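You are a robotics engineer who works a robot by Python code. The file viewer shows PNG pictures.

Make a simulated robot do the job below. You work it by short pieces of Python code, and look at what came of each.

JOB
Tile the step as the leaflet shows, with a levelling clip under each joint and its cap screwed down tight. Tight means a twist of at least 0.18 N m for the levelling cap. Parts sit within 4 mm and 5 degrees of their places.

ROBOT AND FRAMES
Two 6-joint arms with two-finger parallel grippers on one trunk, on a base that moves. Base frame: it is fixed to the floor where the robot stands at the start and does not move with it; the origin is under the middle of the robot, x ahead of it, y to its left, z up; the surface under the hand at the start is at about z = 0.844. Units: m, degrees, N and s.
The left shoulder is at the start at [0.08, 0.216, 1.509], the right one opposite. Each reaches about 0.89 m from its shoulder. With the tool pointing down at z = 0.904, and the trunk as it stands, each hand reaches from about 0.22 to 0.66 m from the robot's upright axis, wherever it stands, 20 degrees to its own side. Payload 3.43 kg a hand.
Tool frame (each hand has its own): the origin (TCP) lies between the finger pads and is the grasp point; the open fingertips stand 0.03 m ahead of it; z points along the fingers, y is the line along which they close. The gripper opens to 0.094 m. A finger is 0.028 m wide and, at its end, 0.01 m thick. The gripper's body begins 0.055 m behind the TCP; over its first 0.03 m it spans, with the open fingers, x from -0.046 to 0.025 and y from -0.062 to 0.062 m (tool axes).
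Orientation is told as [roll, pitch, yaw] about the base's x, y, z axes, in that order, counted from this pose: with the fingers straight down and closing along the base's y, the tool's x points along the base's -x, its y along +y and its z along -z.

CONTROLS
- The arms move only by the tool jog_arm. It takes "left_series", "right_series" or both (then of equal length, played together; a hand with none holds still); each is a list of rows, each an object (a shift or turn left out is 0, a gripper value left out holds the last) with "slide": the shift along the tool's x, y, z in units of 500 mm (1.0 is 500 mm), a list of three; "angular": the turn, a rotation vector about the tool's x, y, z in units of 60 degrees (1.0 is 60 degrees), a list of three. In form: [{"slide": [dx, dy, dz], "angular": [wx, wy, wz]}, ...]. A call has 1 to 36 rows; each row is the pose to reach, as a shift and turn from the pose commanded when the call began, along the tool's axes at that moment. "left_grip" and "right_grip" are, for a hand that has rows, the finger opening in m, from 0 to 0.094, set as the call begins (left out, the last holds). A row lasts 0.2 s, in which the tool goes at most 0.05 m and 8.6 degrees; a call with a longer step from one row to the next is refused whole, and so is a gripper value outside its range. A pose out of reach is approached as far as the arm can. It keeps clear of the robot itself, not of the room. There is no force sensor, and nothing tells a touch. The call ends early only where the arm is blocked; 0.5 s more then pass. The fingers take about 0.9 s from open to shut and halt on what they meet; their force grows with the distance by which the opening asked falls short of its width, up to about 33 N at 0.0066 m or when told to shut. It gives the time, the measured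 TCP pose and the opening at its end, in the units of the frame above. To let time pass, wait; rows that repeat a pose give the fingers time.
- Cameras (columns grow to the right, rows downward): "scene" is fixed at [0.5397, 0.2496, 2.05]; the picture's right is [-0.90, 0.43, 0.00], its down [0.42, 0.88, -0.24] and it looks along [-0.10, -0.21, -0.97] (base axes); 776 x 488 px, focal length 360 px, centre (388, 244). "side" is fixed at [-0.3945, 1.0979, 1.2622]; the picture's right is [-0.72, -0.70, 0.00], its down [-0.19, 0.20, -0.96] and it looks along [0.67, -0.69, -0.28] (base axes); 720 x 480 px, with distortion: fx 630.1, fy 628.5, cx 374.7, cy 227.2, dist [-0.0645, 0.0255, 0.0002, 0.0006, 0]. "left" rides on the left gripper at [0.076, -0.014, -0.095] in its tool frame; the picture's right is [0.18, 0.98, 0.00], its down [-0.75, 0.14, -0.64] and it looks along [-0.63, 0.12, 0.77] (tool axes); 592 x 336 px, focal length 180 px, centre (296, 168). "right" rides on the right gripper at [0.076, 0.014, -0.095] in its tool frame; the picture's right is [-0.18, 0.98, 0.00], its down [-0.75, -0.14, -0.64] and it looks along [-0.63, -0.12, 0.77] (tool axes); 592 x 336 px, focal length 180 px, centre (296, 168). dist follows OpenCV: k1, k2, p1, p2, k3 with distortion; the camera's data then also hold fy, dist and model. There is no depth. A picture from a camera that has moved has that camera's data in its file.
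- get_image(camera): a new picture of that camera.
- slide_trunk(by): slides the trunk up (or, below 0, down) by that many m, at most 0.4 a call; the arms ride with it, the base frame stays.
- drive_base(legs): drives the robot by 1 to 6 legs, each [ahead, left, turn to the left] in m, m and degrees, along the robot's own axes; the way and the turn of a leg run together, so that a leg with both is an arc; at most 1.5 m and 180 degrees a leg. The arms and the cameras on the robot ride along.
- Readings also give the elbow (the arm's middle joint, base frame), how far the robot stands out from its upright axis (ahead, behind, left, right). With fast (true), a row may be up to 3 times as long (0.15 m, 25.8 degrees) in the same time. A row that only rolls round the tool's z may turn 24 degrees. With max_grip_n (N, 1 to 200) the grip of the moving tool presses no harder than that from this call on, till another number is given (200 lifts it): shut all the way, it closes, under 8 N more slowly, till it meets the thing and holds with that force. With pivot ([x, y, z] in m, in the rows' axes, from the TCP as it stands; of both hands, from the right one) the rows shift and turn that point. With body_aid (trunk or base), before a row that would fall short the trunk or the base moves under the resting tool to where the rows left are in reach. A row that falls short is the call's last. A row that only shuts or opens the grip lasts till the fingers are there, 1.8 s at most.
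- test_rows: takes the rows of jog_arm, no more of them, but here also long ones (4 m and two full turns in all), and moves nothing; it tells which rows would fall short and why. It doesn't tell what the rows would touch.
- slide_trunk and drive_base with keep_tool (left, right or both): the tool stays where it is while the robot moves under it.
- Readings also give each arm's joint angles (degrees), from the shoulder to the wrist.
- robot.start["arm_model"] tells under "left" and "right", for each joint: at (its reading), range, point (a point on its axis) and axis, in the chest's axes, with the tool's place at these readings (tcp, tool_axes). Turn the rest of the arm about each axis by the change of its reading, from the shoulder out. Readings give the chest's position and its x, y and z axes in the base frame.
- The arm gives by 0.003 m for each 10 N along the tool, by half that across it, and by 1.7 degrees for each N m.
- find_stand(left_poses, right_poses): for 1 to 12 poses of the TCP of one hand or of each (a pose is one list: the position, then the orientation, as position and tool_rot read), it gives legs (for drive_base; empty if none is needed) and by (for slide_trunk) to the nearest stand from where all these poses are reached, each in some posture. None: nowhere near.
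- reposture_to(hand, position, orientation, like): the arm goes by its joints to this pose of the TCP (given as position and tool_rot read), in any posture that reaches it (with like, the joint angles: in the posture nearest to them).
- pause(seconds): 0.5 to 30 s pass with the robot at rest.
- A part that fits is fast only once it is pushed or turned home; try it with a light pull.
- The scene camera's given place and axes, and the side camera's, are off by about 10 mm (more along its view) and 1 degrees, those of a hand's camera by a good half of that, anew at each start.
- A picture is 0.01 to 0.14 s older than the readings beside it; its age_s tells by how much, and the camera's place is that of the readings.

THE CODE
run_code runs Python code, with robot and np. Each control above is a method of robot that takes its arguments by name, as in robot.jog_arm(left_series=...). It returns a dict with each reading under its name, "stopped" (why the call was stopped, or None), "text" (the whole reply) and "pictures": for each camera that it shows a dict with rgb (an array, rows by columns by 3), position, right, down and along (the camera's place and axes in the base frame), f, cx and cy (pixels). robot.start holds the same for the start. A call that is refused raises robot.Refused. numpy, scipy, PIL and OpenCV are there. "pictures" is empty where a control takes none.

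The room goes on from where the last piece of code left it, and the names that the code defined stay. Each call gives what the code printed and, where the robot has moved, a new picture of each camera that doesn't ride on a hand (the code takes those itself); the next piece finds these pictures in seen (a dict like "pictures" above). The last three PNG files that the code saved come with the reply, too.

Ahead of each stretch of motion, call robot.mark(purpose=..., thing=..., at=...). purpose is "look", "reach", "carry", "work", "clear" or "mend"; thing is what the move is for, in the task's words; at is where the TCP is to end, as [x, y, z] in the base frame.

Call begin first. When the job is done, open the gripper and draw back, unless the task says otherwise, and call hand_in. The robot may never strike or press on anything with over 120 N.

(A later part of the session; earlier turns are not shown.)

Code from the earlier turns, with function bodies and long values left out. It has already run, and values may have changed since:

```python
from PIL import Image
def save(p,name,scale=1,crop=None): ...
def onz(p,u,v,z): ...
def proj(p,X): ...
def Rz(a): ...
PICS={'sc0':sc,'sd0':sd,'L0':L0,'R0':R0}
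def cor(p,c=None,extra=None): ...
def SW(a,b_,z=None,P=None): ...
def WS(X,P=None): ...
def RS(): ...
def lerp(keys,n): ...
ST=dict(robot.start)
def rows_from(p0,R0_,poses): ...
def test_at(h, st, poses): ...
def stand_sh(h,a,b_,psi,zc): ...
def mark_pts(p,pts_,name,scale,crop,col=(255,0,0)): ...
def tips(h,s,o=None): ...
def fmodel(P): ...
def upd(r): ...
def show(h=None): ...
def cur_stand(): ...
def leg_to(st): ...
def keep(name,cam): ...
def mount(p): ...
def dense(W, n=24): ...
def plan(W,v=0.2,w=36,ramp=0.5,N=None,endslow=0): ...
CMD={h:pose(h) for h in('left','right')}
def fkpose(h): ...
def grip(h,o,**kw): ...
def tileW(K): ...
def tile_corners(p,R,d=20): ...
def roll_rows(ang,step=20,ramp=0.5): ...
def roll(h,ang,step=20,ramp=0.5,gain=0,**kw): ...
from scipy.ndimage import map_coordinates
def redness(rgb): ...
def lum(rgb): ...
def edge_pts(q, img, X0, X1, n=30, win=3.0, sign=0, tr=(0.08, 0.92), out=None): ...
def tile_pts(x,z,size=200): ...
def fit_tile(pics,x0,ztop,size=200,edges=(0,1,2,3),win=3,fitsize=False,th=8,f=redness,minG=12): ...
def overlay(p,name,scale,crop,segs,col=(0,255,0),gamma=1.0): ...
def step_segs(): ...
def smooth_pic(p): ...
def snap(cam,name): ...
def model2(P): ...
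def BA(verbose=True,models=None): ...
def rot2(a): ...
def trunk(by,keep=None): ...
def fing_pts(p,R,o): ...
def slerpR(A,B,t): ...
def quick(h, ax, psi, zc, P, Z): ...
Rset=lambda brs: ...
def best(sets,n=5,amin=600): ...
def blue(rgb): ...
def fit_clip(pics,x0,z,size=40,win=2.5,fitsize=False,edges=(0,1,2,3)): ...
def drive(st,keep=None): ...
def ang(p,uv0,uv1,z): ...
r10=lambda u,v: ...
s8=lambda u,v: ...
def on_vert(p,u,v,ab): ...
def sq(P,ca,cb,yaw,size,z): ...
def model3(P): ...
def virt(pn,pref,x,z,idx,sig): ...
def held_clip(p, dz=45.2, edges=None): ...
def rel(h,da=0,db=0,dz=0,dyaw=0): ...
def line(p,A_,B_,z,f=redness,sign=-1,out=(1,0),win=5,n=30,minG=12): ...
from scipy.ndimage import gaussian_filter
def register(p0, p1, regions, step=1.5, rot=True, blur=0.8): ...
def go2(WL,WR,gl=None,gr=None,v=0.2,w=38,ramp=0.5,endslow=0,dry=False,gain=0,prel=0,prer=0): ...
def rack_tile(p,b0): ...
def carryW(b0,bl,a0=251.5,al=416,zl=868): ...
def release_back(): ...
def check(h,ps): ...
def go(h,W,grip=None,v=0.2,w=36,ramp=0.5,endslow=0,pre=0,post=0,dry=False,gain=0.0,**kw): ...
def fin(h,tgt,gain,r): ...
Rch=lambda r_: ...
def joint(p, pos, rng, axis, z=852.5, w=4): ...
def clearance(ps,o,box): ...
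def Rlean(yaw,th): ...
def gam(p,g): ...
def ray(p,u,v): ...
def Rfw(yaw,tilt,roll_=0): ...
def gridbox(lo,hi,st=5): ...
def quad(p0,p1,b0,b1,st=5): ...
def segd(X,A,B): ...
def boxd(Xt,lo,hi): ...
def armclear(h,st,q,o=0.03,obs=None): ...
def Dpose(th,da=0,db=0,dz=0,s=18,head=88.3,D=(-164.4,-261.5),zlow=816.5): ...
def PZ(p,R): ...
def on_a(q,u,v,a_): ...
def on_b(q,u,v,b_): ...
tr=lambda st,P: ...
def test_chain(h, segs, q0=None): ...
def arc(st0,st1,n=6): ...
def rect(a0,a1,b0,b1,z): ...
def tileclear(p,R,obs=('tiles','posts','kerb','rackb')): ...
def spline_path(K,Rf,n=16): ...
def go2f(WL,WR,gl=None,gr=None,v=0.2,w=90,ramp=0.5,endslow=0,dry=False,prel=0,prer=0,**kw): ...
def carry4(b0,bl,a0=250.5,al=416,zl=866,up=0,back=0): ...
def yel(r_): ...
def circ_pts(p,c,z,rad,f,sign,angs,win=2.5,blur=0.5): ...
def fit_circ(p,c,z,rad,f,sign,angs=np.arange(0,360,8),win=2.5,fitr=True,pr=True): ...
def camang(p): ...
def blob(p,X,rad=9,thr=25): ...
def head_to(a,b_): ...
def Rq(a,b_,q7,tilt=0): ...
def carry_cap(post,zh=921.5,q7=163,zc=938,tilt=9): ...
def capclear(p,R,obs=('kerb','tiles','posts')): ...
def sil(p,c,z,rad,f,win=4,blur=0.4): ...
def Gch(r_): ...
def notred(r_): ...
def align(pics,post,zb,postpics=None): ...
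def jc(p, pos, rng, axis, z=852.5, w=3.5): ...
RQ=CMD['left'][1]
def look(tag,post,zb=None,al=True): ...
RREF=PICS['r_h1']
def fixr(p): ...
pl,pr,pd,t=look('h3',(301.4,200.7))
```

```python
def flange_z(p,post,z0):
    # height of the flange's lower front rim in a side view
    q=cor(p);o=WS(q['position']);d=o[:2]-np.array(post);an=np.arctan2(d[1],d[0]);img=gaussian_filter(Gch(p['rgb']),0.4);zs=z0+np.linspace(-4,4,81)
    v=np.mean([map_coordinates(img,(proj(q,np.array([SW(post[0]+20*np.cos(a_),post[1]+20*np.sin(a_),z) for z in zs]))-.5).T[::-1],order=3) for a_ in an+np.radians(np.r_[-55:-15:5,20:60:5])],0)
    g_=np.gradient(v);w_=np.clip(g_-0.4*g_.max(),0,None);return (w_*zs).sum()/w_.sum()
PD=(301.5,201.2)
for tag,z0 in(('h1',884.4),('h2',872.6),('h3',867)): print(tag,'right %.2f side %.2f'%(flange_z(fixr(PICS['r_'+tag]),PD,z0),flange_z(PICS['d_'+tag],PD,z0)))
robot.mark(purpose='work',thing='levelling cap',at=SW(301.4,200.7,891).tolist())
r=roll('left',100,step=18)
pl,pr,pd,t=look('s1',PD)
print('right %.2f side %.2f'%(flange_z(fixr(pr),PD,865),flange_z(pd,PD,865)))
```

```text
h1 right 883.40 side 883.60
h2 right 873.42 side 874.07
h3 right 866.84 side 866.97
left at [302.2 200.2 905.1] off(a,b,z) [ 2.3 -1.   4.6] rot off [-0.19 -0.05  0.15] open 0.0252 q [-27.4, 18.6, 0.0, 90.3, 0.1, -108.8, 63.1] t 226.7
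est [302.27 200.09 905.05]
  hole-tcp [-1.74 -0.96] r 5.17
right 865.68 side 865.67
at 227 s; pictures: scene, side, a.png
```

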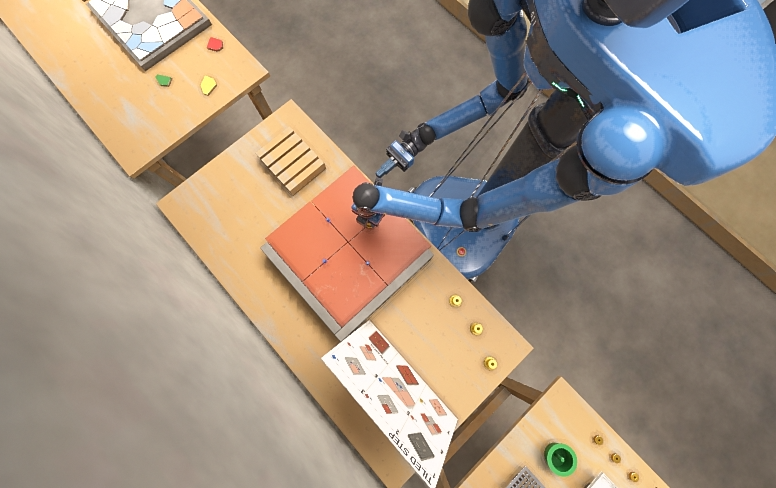

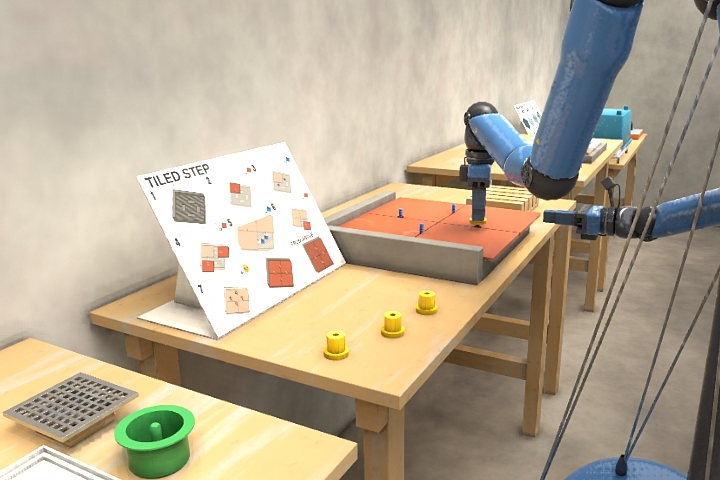

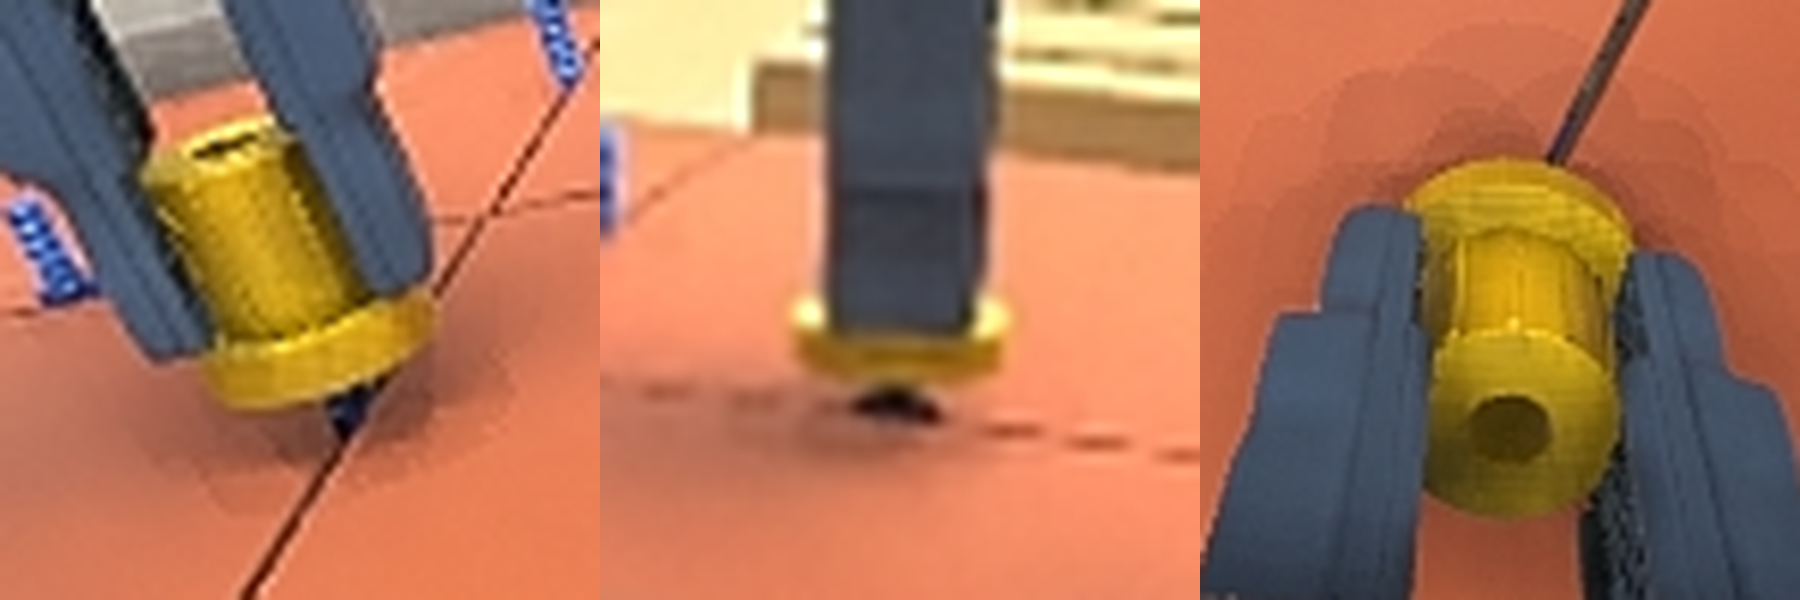

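```python
def helix(h,ang,feed=0,step=23,ramp=0.4,pre=0,lift=0,grip=None,dxy=(0,0),**kw):
    # roll by ang about the tool's z; feed (mm, down) goes with the angle; lift (mm, up) and dxy (a,b) are done in the first rows
    A=roll_rows(ang,step,ramp);p0,R0_=CMD[h];d=R0_.T@(SW(dxy[0],dxy[1],0)-SW(0,0,0))*1000;rows=[{'slide':[0,0,0]}]*pre
    for i,a in enumerate(A):
        k=min(1,(i+1)/2);s=d*k+np.array([0,0,feed*a/ang-lift*k]);rows.append({'slide':(s/500).round(6).tolist(),'angular':[0,0,float(a)/60]})
    a_={h+'_series':rows}
    if grip is not None: a_[h+'_grip']=grip
    try: r=robot.jog_arm(**a_,**kw)
    except robot.Refused as e:
        print('(fast)');r=robot.jog_arm(**a_,fast=True,**kw)
    upd(r);fin(h,(p0+R0_@s/1000,R0_@Rz(ang)),0,r);return r
q7=ST['left_joint angles'][6]
print(robot.test_rows(left_series=[{'angular':[0,0,a/60]} for a in np.linspace(20,q7+168,12)])['text'])
r=helix('left',q7+168)
pl,pr,pd,t=look('s2',PD)
print('right %.2f side %.2f'%(flange_z(fixr(pr),PD,863),flange_z(pd,PD,863)))
save(pr,'b.png',2)
```

```text
every row is in reach
left at [301.4 199.  902.6] off(a,b,z) [ 1.5 -2.2  2.1] rot off [-0.04  0.28 -0.15] open 0.0252 q [-27.3, 18.7, 0.0, 89.8, 0.2, -108.6, -168.3] t 229.9
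est [300.89 199.45 902.33]
  hole-tcp [ 2.4  -0.85] r 5.38
right 863.76 side 863.42
at 230 s; pictures: scene, side, a.png, b.png
```

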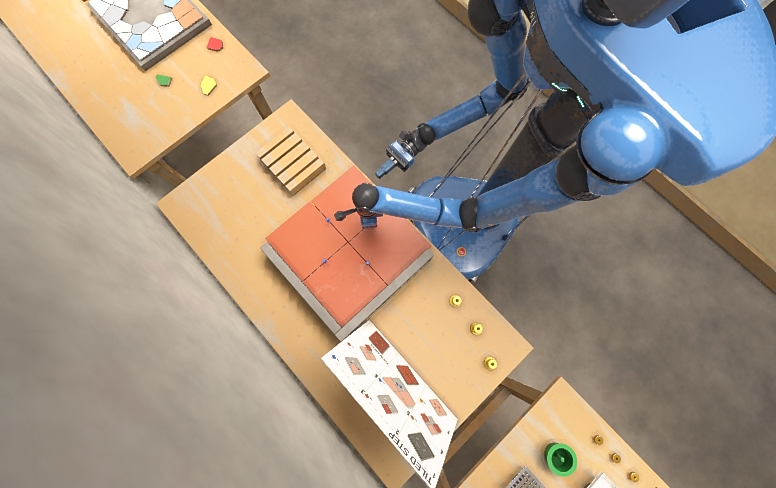

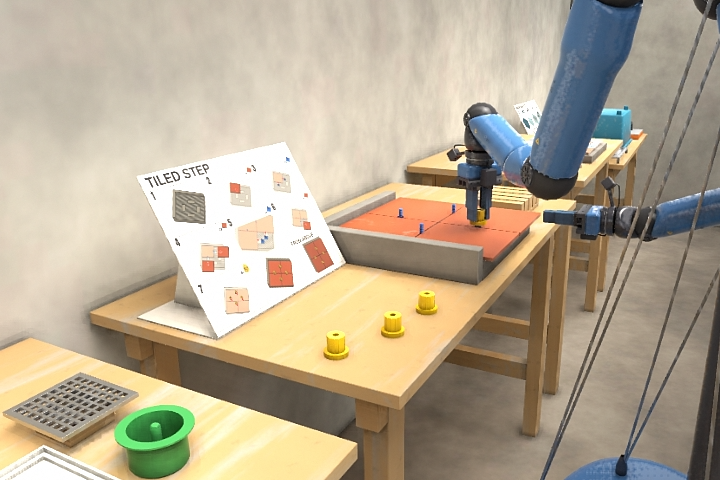

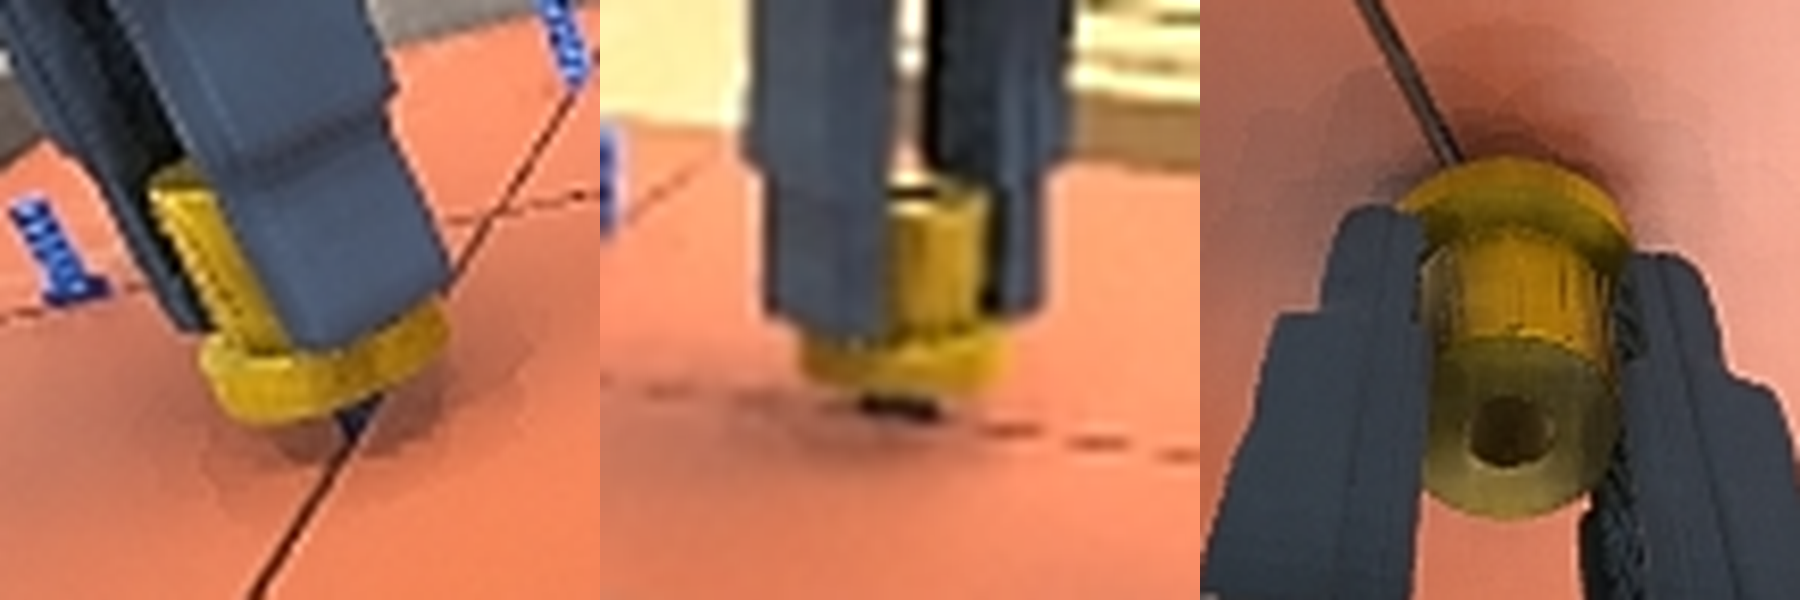

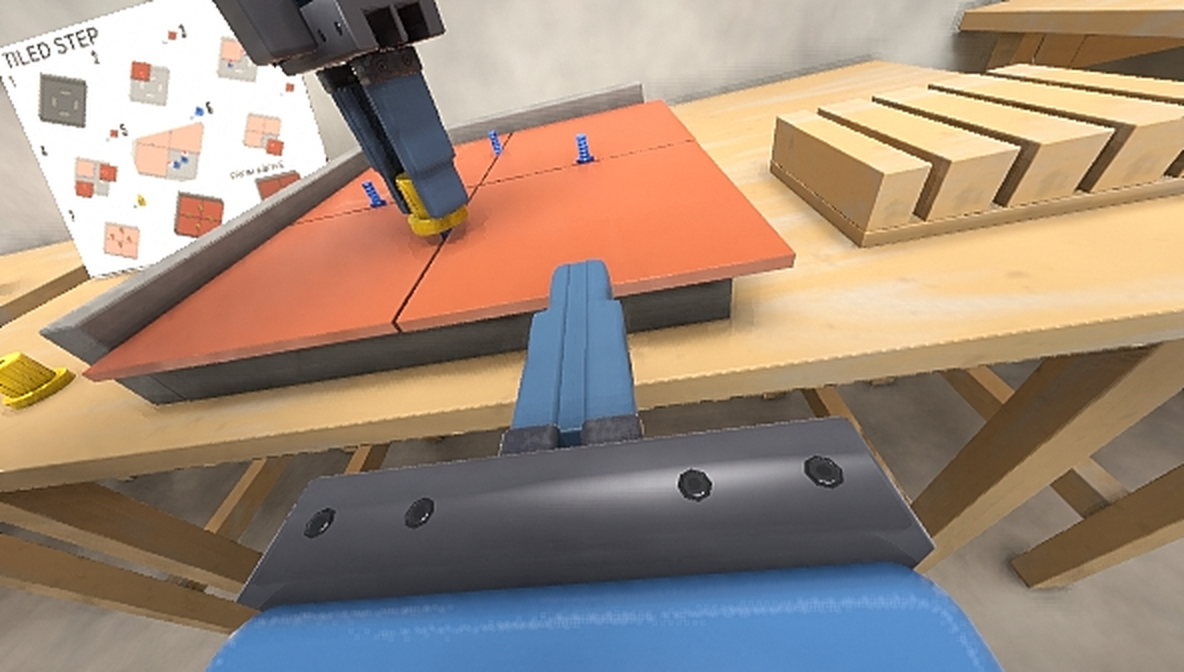

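```python
jc(pl,199.3,(215,270),'b');jc(pl,199.3,(365,395),'b')
r=helix('left',-336,pre=1,lift=4.6,grip=0.039,dxy=(0,-0.5))
pl=snap('left','l_s3');t=WS(pl['est'][0]);print(t)
pr=fixr(snap('right','r_s3'));pd=snap('side','d_s3');zb=(flange_z(pr,PD,863.5)+flange_z(pd,PD,863.5))/2;print('flange',zb)
h=fit_circ(pl,t[:2],zb+33.2,5.3,lum,1);print('hole-tcp',h[:2]-t[:2])
save(pl,'a.png',7,crop=(235,80,355,190))
```

```text
joint b at 198.85 (width 2.87) over (215, 270)
  joint b at 194.41 (width 0.92) over (365, 395)
(fast)
left at [300.7 199.9 905.2] off(a,b,z) [ 0.8 -0.8  0.1] rot off [-0.01  0.22  0.25] open 0.0397 q [-27.2, 18.9, 0.0, 90.2, 0.2, -109.2, 168.0] t 234.1
[299.9244 200.7797 905.4895]
flange 863.9810386477398
 circle z=897.2 [301.44 201.18   5.26] n 45 sd 0.17
hole-tcp [1.5125 0.404 ]
at 234 s; pictures: scene, side, a.png
```

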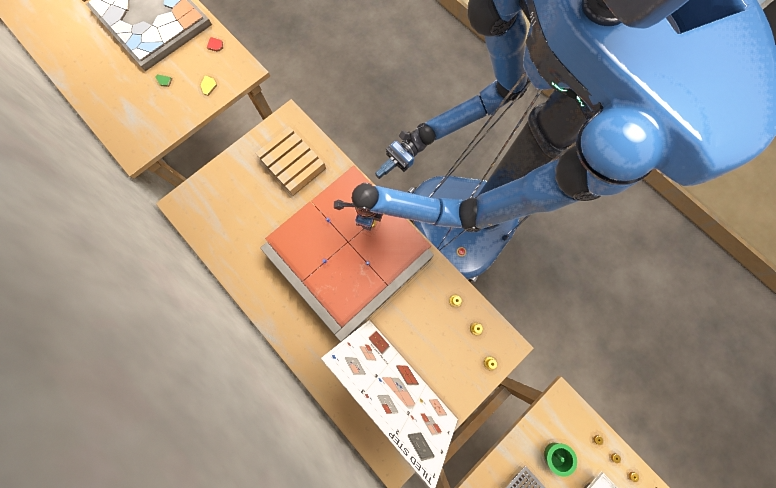

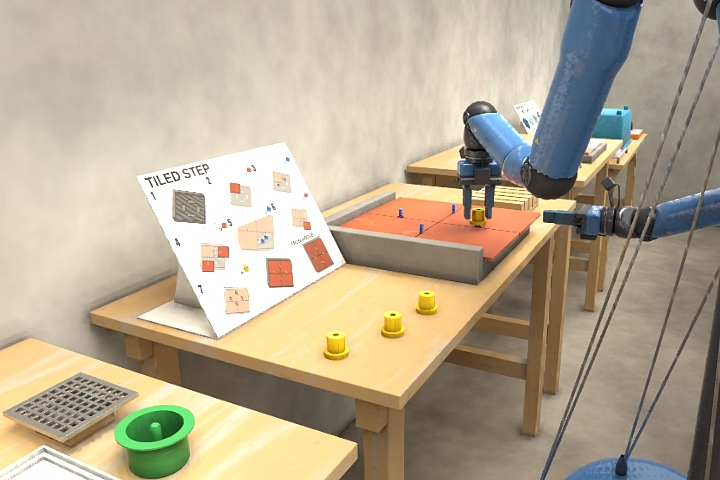

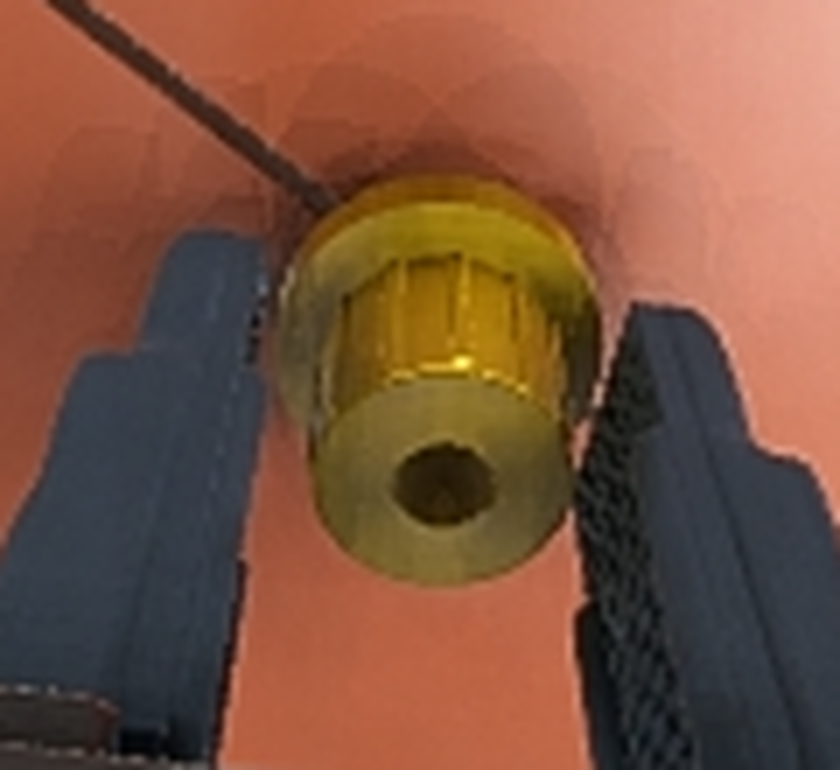

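```python
r=helix('left',336,feed=3.8,pre=1,grip=0.0,dxy=(1.8,0.2))
pl,pr,pd,t=look('s4',PD)
print('right %.2f side %.2f'%(flange_z(fixr(pr),PD,861),flange_z(pd,PD,861)))
jc(pl,199.3,(215,265),'b');jc(pl,201.4,(120,190),'a')
```

```text
left at [302.4 201.  901.5] off(a,b,z) [0.7 0.1 0.2] rot off [ 0.3  -0.1   0.05] open 0.0274 q [-27.6, 18.7, 0.0, 89.9, -0.2, -108.7, -167.8] t 239.0
est [302.55 201.6  902.  ]
  hole-tcp [-0.03 -0.18] r 5.13
right 860.49 side 860.47
  joint b at 200.94 (width 3.26) over (215, 265)
  joint a at 200.95 (width 2.82) over (120, 190)
at 239 s; pictures: scene, side, a.png
```

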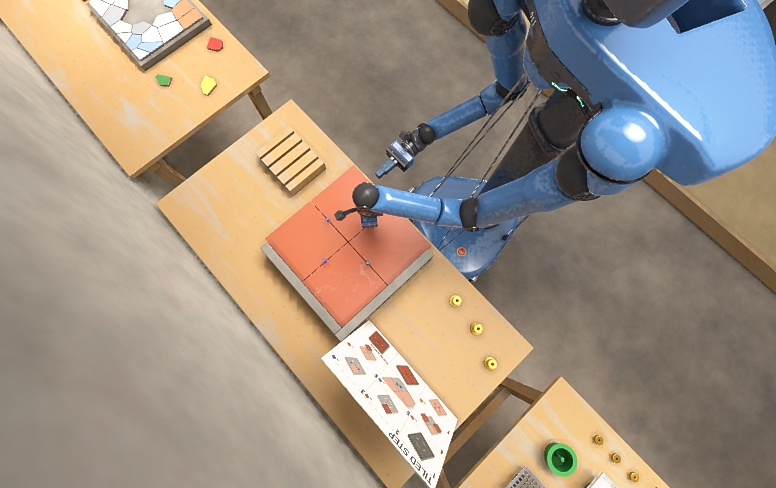

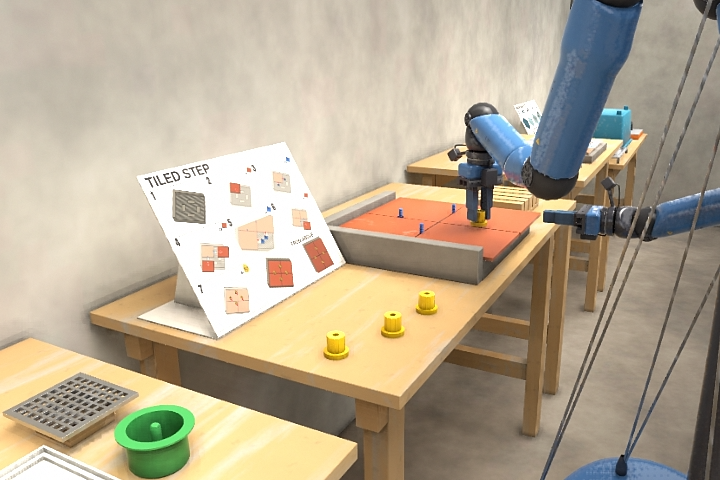

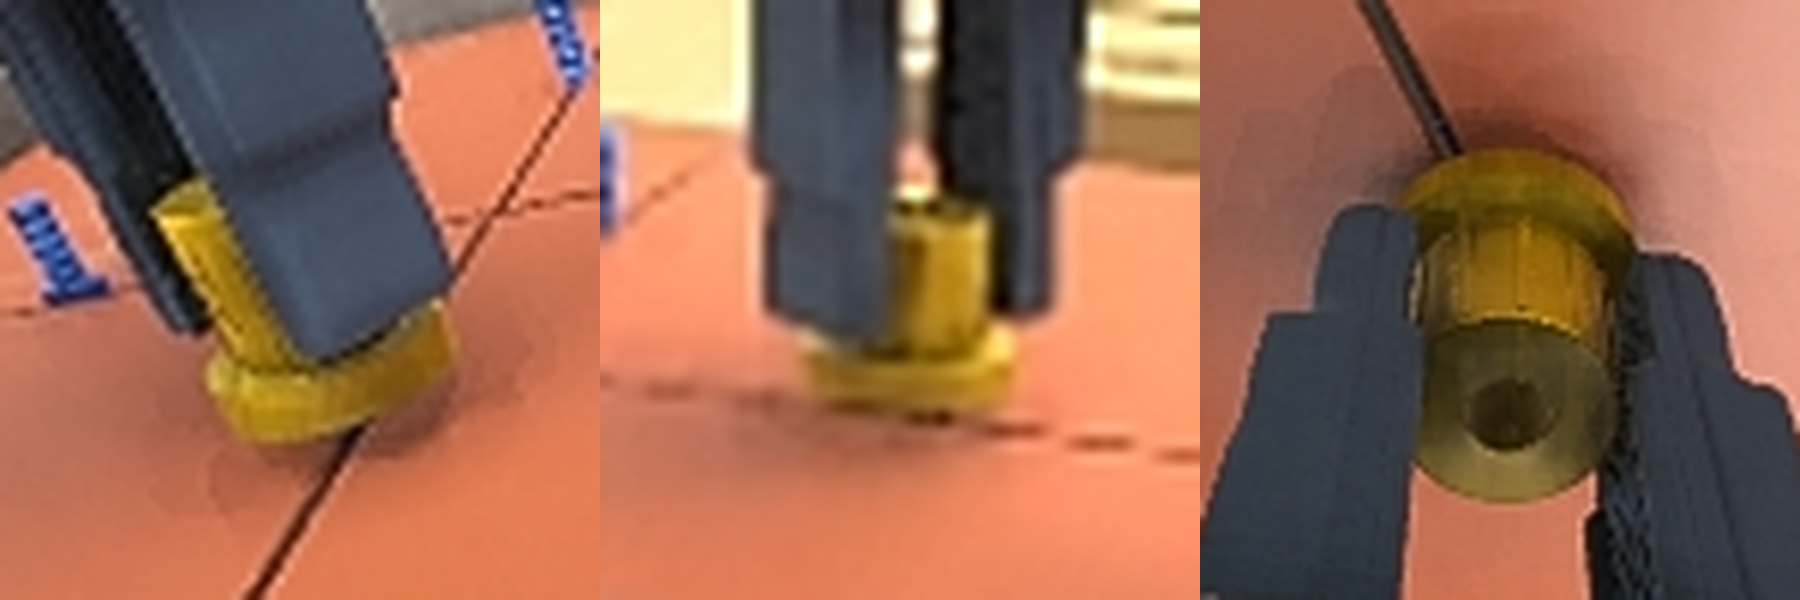

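```python
r=helix('left',-336,pre=1,lift=0.3,grip=0.038)
r=helix('left',336,feed=3.8,pre=1,grip=0.0)
pl,pr,pd,t=look('s5',PD)
print('right %.2f side %.2f'%(flange_z(fixr(pr),PD,857),flange_z(pd,PD,857)))
jc(pl,200.5,(215,265),'b');jc(pl,201.4,(120,190),'a')
```

```text
left at [302.9 200.8 903.4] off(a,b,z) [ 1.2 -0.1  1.8] rot off [ 0.17  0.1  -0.05] open 0.0382 q [-27.6, 18.6, 0.0, 90.1, 0.0, -108.8, 168.0] t 243.4
left at [303.2 200.8 899.5] off(a,b,z) [ 1.5 -0.1  1.7] rot off [-0.16  0.12  0.05] open 0.0267 q [-27.4, 18.3, 0.0, 89.8, 0.2, -108.1, -168.0] t 248.4
est [302.43 200.48 899.38]
  hole-tcp [-1.09  0.52] r 5.21
right 857.60 side 857.72
  joint b at 200.36 (width 3.19) over (215, 265)
  joint a at 200.56 (width 2.84) over (120, 190)
at 248 s; pictures: scene, side, a.png
```

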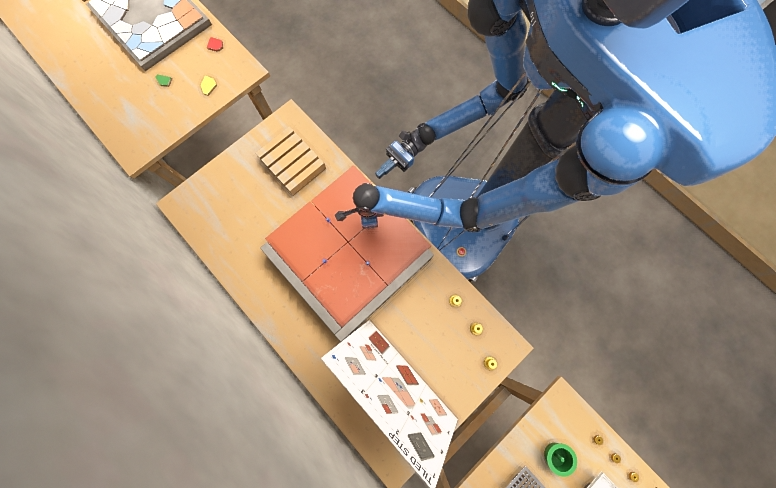

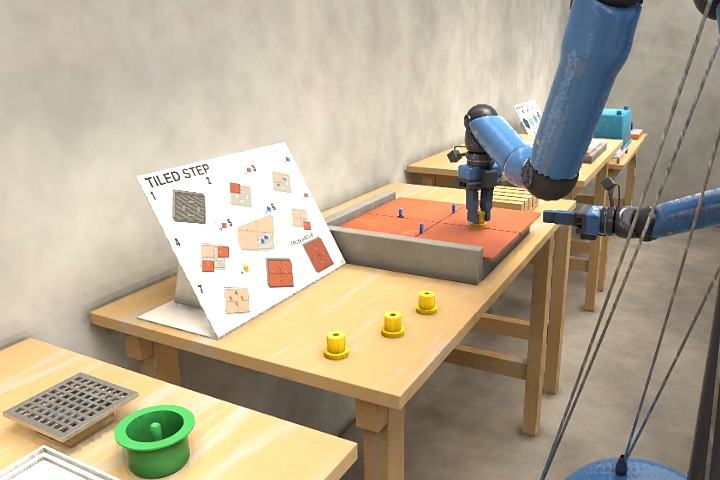

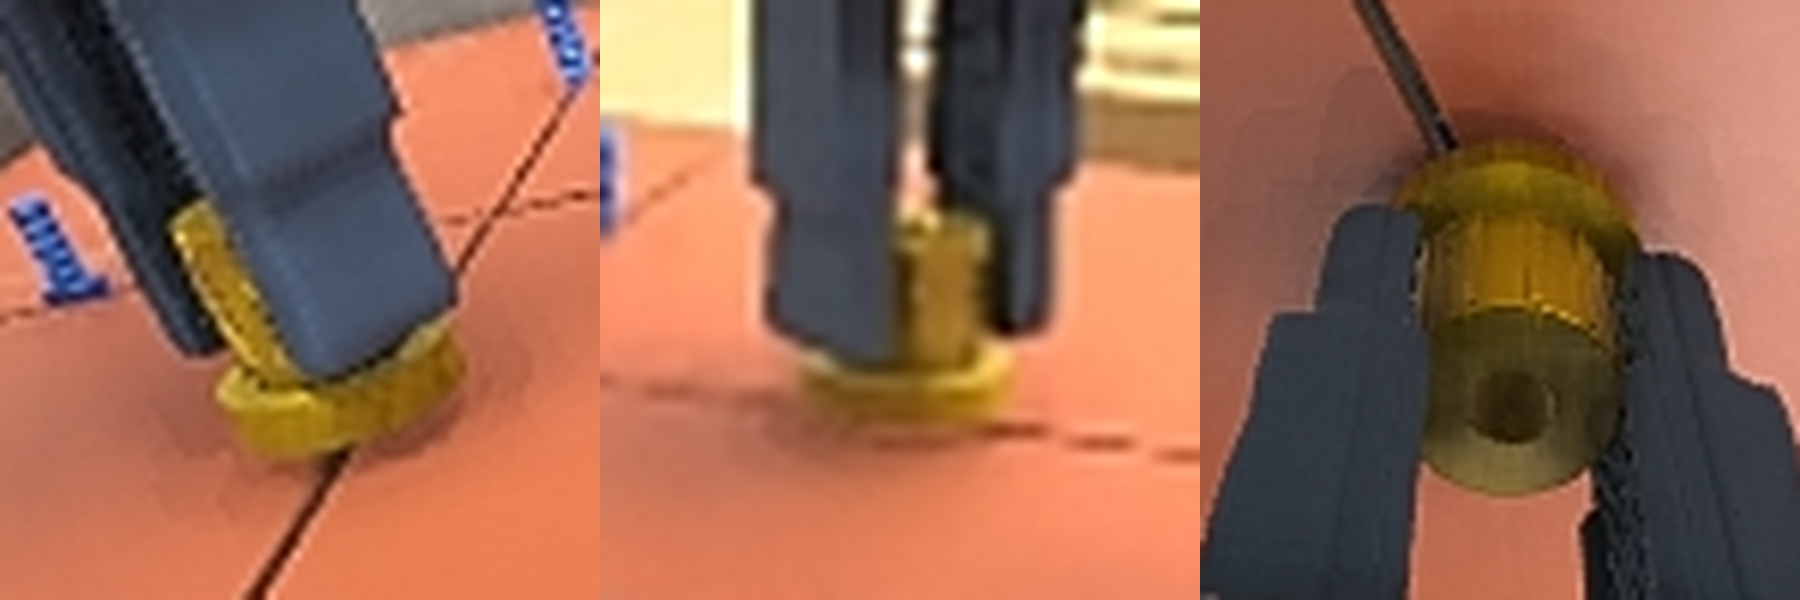

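```python
r=helix('left',-336,pre=1,lift=0,grip=0.038)
r=helix('left',336,feed=3.6,pre=1,grip=0.0)
pl,pr,pd,t=look('s6',PD)
print('right %.2f side %.2f'%(flange_z(fixr(pr),PD,854.5),flange_z(pd,PD,854.5)))
jc(pl,200.5,(215,265),'b');jc(pl,201.4,(120,190),'a')
```

```text
left at [303.1 201.2 899.6] off(a,b,z) [1.4 0.3 1.8] rot off [ 0.    0.   -0.05] open 0.0382 q [-27.6, 18.4, 0.0, 89.8, 0.0, -108.1, 168.0] t 252.7
left at [302.7 200.  895.1] off(a,b,z) [ 1.  -0.9  0.9] rot off [-0.06 -0.08 -0.35] open 0.0271 q [-27.5, 18.1, 0.0, 89.5, 0.0, -107.4, -168.3] t 257.7
est [302.76 200.4  895.38]
  hole-tcp [0.4  0.33] r 5.15
right 854.62 side 855.21
  joint b at 200.15 (width 3.38) over (215, 265)
  joint a at 200.89 (width 2.82) over (120, 190)
at 258 s; pictures: scene, side, a.png
```

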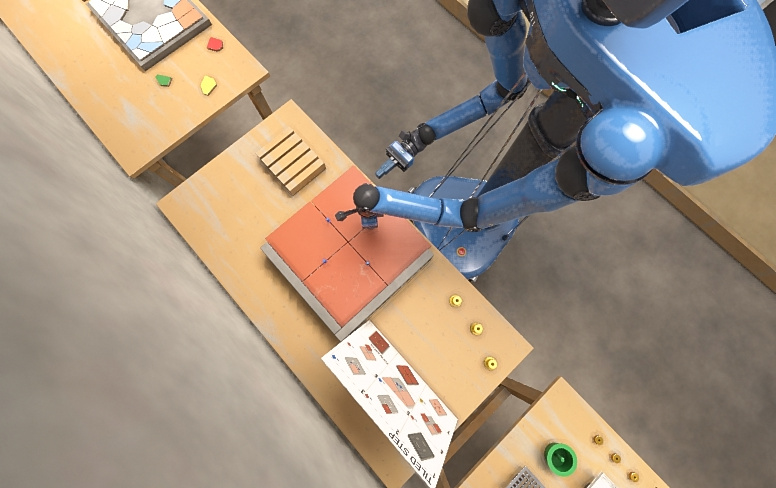

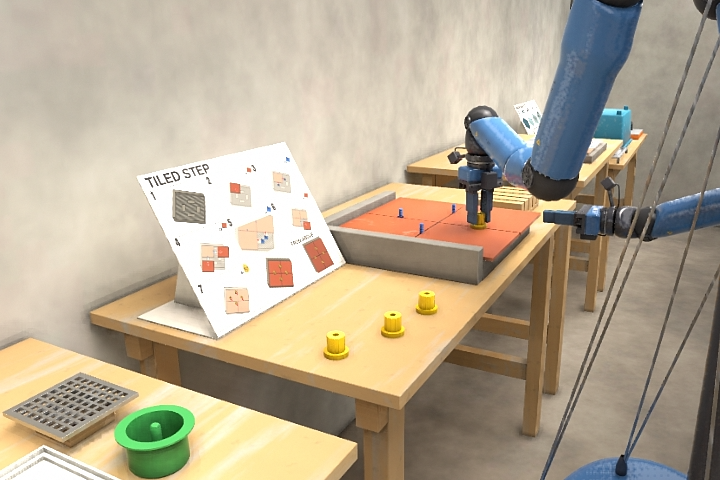

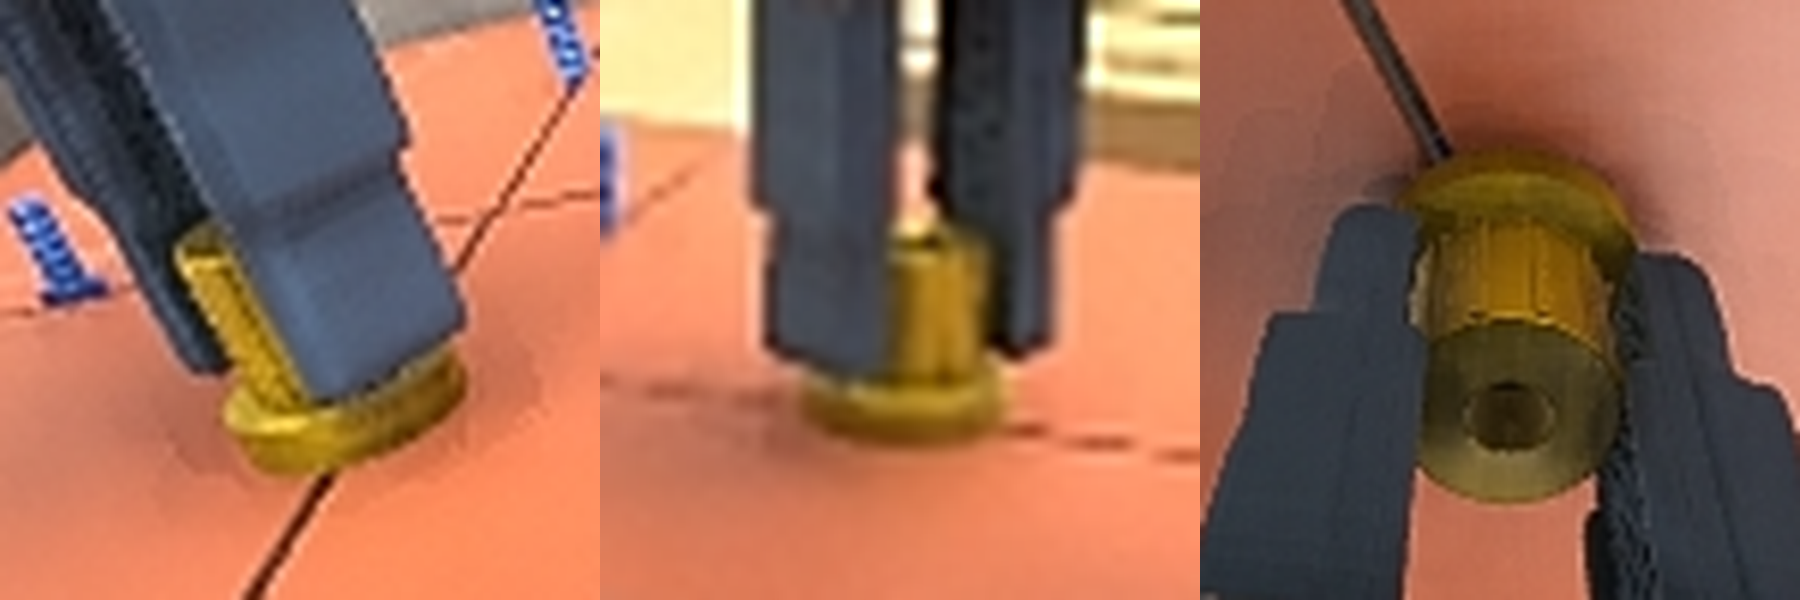

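```python
REG4=[(180,262,185,216,852.5),(186,216,60,330,852.5)]
def give(p0,p1,reg=REG4):
    return register(p0,p1,reg,step=1.0)
for k in('s4','s5'): give(PICS['l_s6'],PICS['l_'+k])
r=helix('left',-336,pre=1,lift=0.4,grip=0.038)
r=grip('left',0.0)
p0=snap('left','l_s7a')
r=helix('left',336,feed=2.6)
pl,pr,pd,t=look('s7',PD)
print('right %.2f side %.2f'%(flange_z(fixr(pr),PD,853),flange_z(pd,PD,853)))
jc(pl,200.5,(215,265),'b');jc(pl,201.4,(120,190),'a')
give(PICS['l_s6'],pl)
Image.fromarray(np.hstack([np.array(Image.fromarray((255*(p['rgb']/255.)**0.7).astype(np.uint8)).crop((270,98,326,170)).resize((672,864),Image.LANCZOS)) for p in(p0,pl)])).save('b.png')
```

```text
motion a,b,z [-0.7   1.04  7.84] rot [0.721 0.518 0.561] n 4643 rms 2.7
 motion a,b,z [-0.33  0.08  4.61] rot [0.213 0.652 0.361] n 4626 rms 2.7
left at [301.5 199.4 894.7] off(a,b,z) [-0.2 -1.5  0.1] rot off [-0.17 -0.1  -0.15] open 0.038 q [-27.4, 18.2, 0.0, 89.3, 0.1, -107.3, 167.7] t 262.2
left at [301.6 199.4 894.9] off(a,b,z) [-0.1 -1.5  0.3] rot off [-0.14  0.04  0.05] open 0.0273 q [-27.4, 18.2, 0.0, 89.3, 0.0, -107.3, 167.9] t 263.8
left at [302.2 202.1 893.5] off(a,b,z) [0.5 1.2 1.5] rot off [-0.08  0.06 -0.45] open 0.0263 q [-27.4, 18.2, 0.0, 89.0, 0.1, -107.2, -168.5] t 267.9
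est [302.22 201.17 893.63]
  hole-tcp [ 1.15 -0.56] r 5.30
right 854.41 side 854.74
  joint b at 200.64 (width 3.33) over (215, 265)
  joint a at 200.98 (width 2.76) over (120, 190)
 motion a,b,z [-0.04 -0.16 -0.43] rot [-0.71  -0.038 -0.304] n 4629 rms 2.4
at 268 s; pictures: scene, side, a.png, b.png
```

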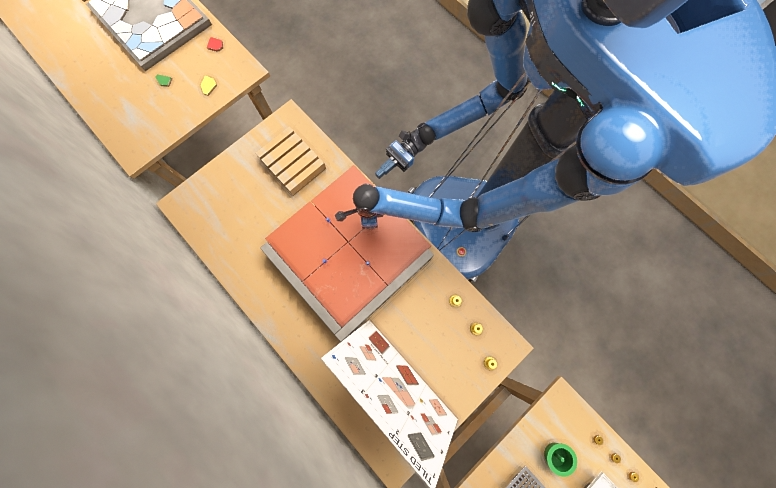

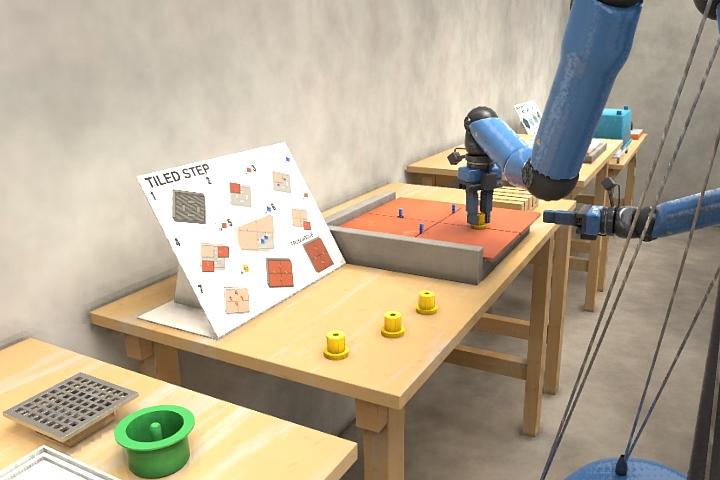

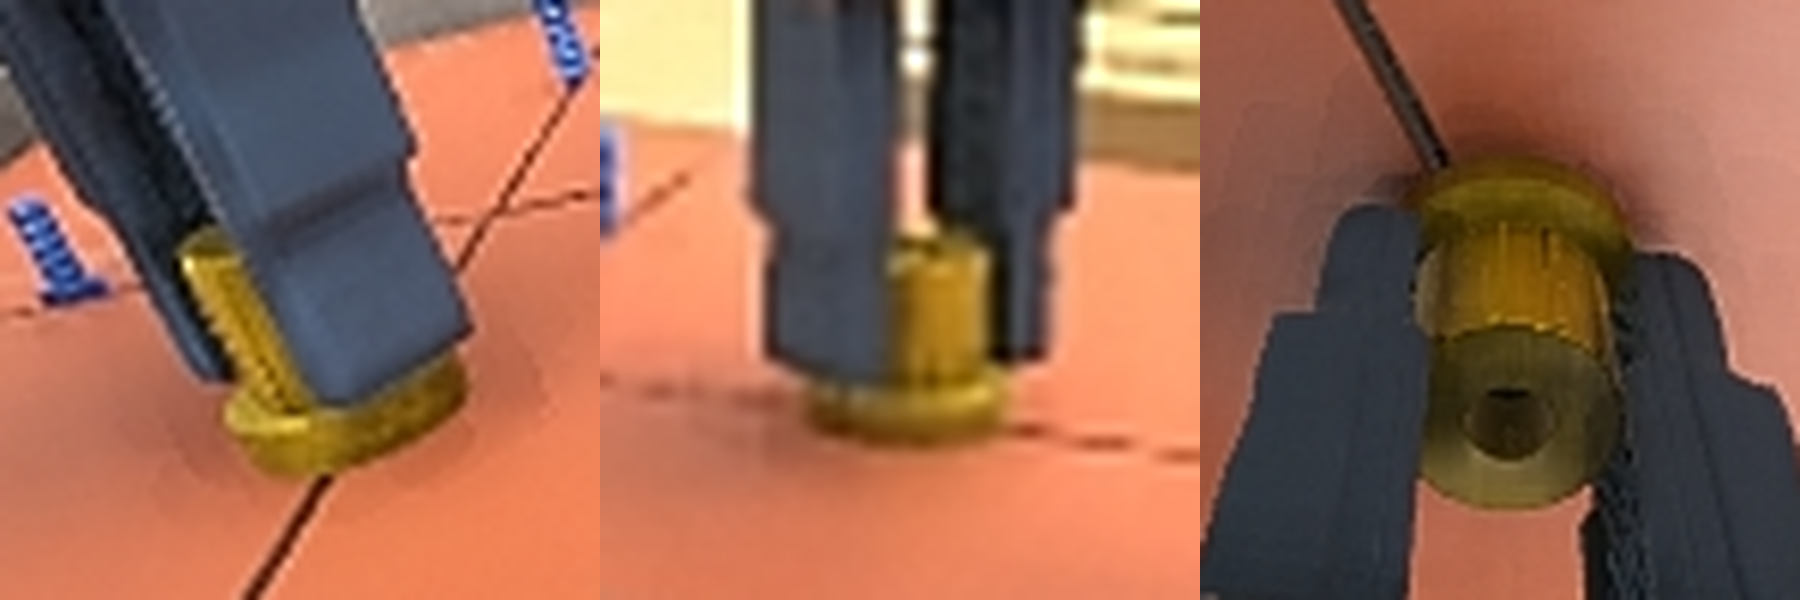

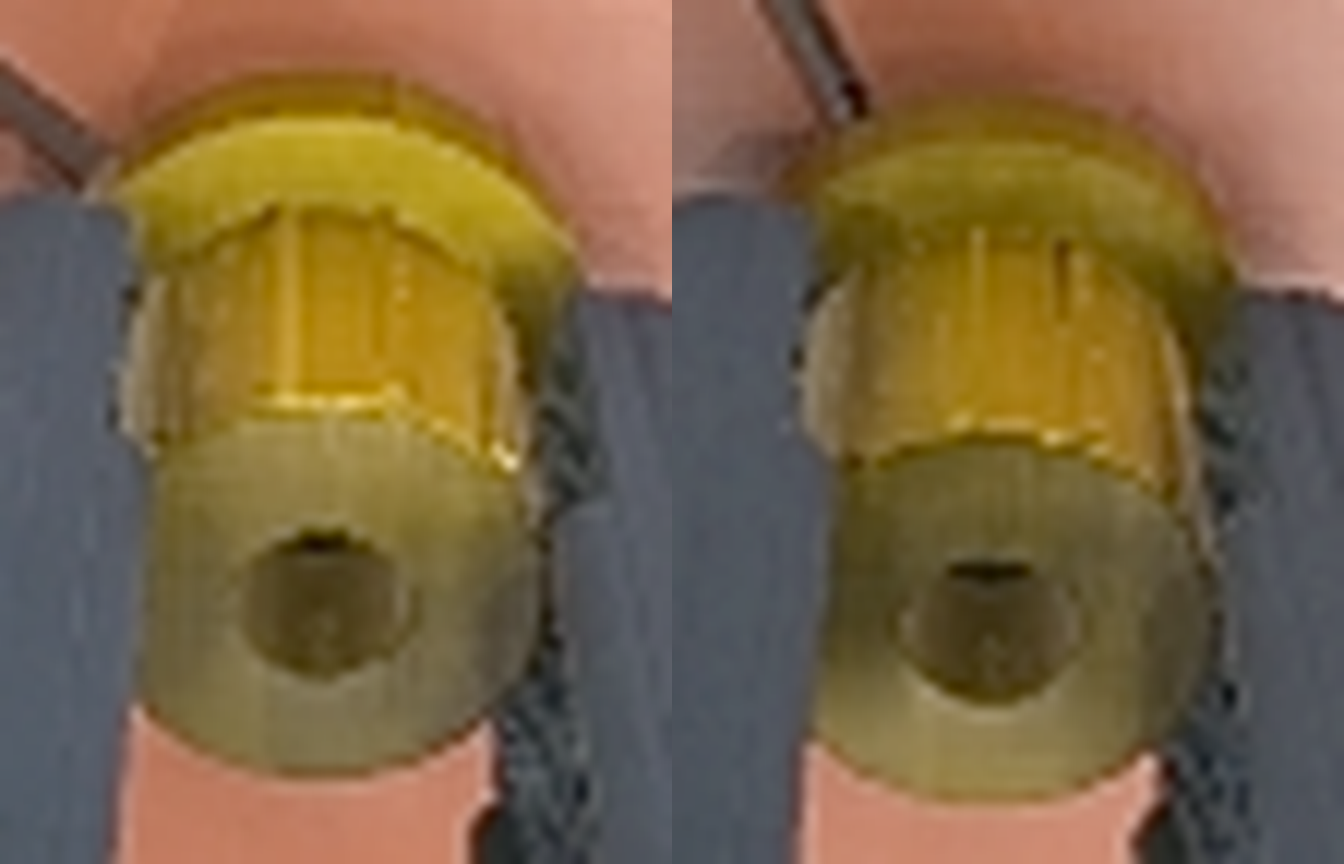

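```python
pA=PICS['l_s7']
r=helix('left',3.0,pre=1,grip=0.0,max_grip_n=20,step=1.5,ramp=0.2)
pB=snap('left','l_s8')
def ribs(p,z=872,rad=13.3,span=62):
    # brightness round the cap's body, by angle in the tool frame (0 = tool +x)
    t=WS(p['est'][0]);h=fit_circ(p,t[:2],t[2]-7.4,5.3,lum,1,pr=False);q=cor(p);R=RS().T@p['est'][1];ya=np.arctan2(-R[1,0],-R[0,0])
    an=np.linspace(-span,span,4*span+1)-10;img=lum(p['rgb'])
    v=np.mean([map_coordinates(img,(proj(q,np.array([SW(h[0]+rad*np.cos(ya+np.radians(a_)),h[1]+rad*np.sin(ya+np.radians(a_)),t[2]-dz) for a_ in an]))-.5).T[::-1],order=3) for dz in np.arange(12,26,1.0)],0)
    return an,v-gaussian_filter(v,24)
def ribshift(p0,p1):
    a,v0=ribs(p0);_,v1=ribs(p1);s=np.arange(-60,61);c=[np.corrcoef(v0[60:-60],np.roll(v1,-k)[60:-60])[0,1] for k in s];i=int(np.argmax(c));print(' rib shift %.2f deg (corr %.2f)'%(s[i]/2,c[i]));return s[i]/2
ribshift(pA,pB)
def give2(p0,p1,reg=REG4):
    d,w=register(p0,p1,reg,step=1.0);return w[2]
give2(pA,pB)
def pair(ps,name):
    Image.fromarray(np.hstack([np.array(Image.fromarray((255*(p['rgb']/255.)**0.7).astype(np.uint8)).crop((270,98,326,170)).resize((560,720),Image.LANCZOS)) for p in ps])).save(name)
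pair([PICS['l_s6'],pA,pB],'b.png')
```

```text
left at [303.3 200.2 893.4] off(a,b,z) [ 1.6 -0.7  1.4] rot off [-0.14 -0.01 -0.05] open 0.0257 q [-27.6, 18.1, 0.0, 89.2, 0.0, -107.2, -171.0] t 268.9
 rib shift 1.50 deg (corr 0.66)
 motion a,b,z [-0.23  0.03  0.69] rot [ 0.178  0.646 -2.307] n 4706 rms 2.5
at 269 s; pictures: scene, side, b.png
```

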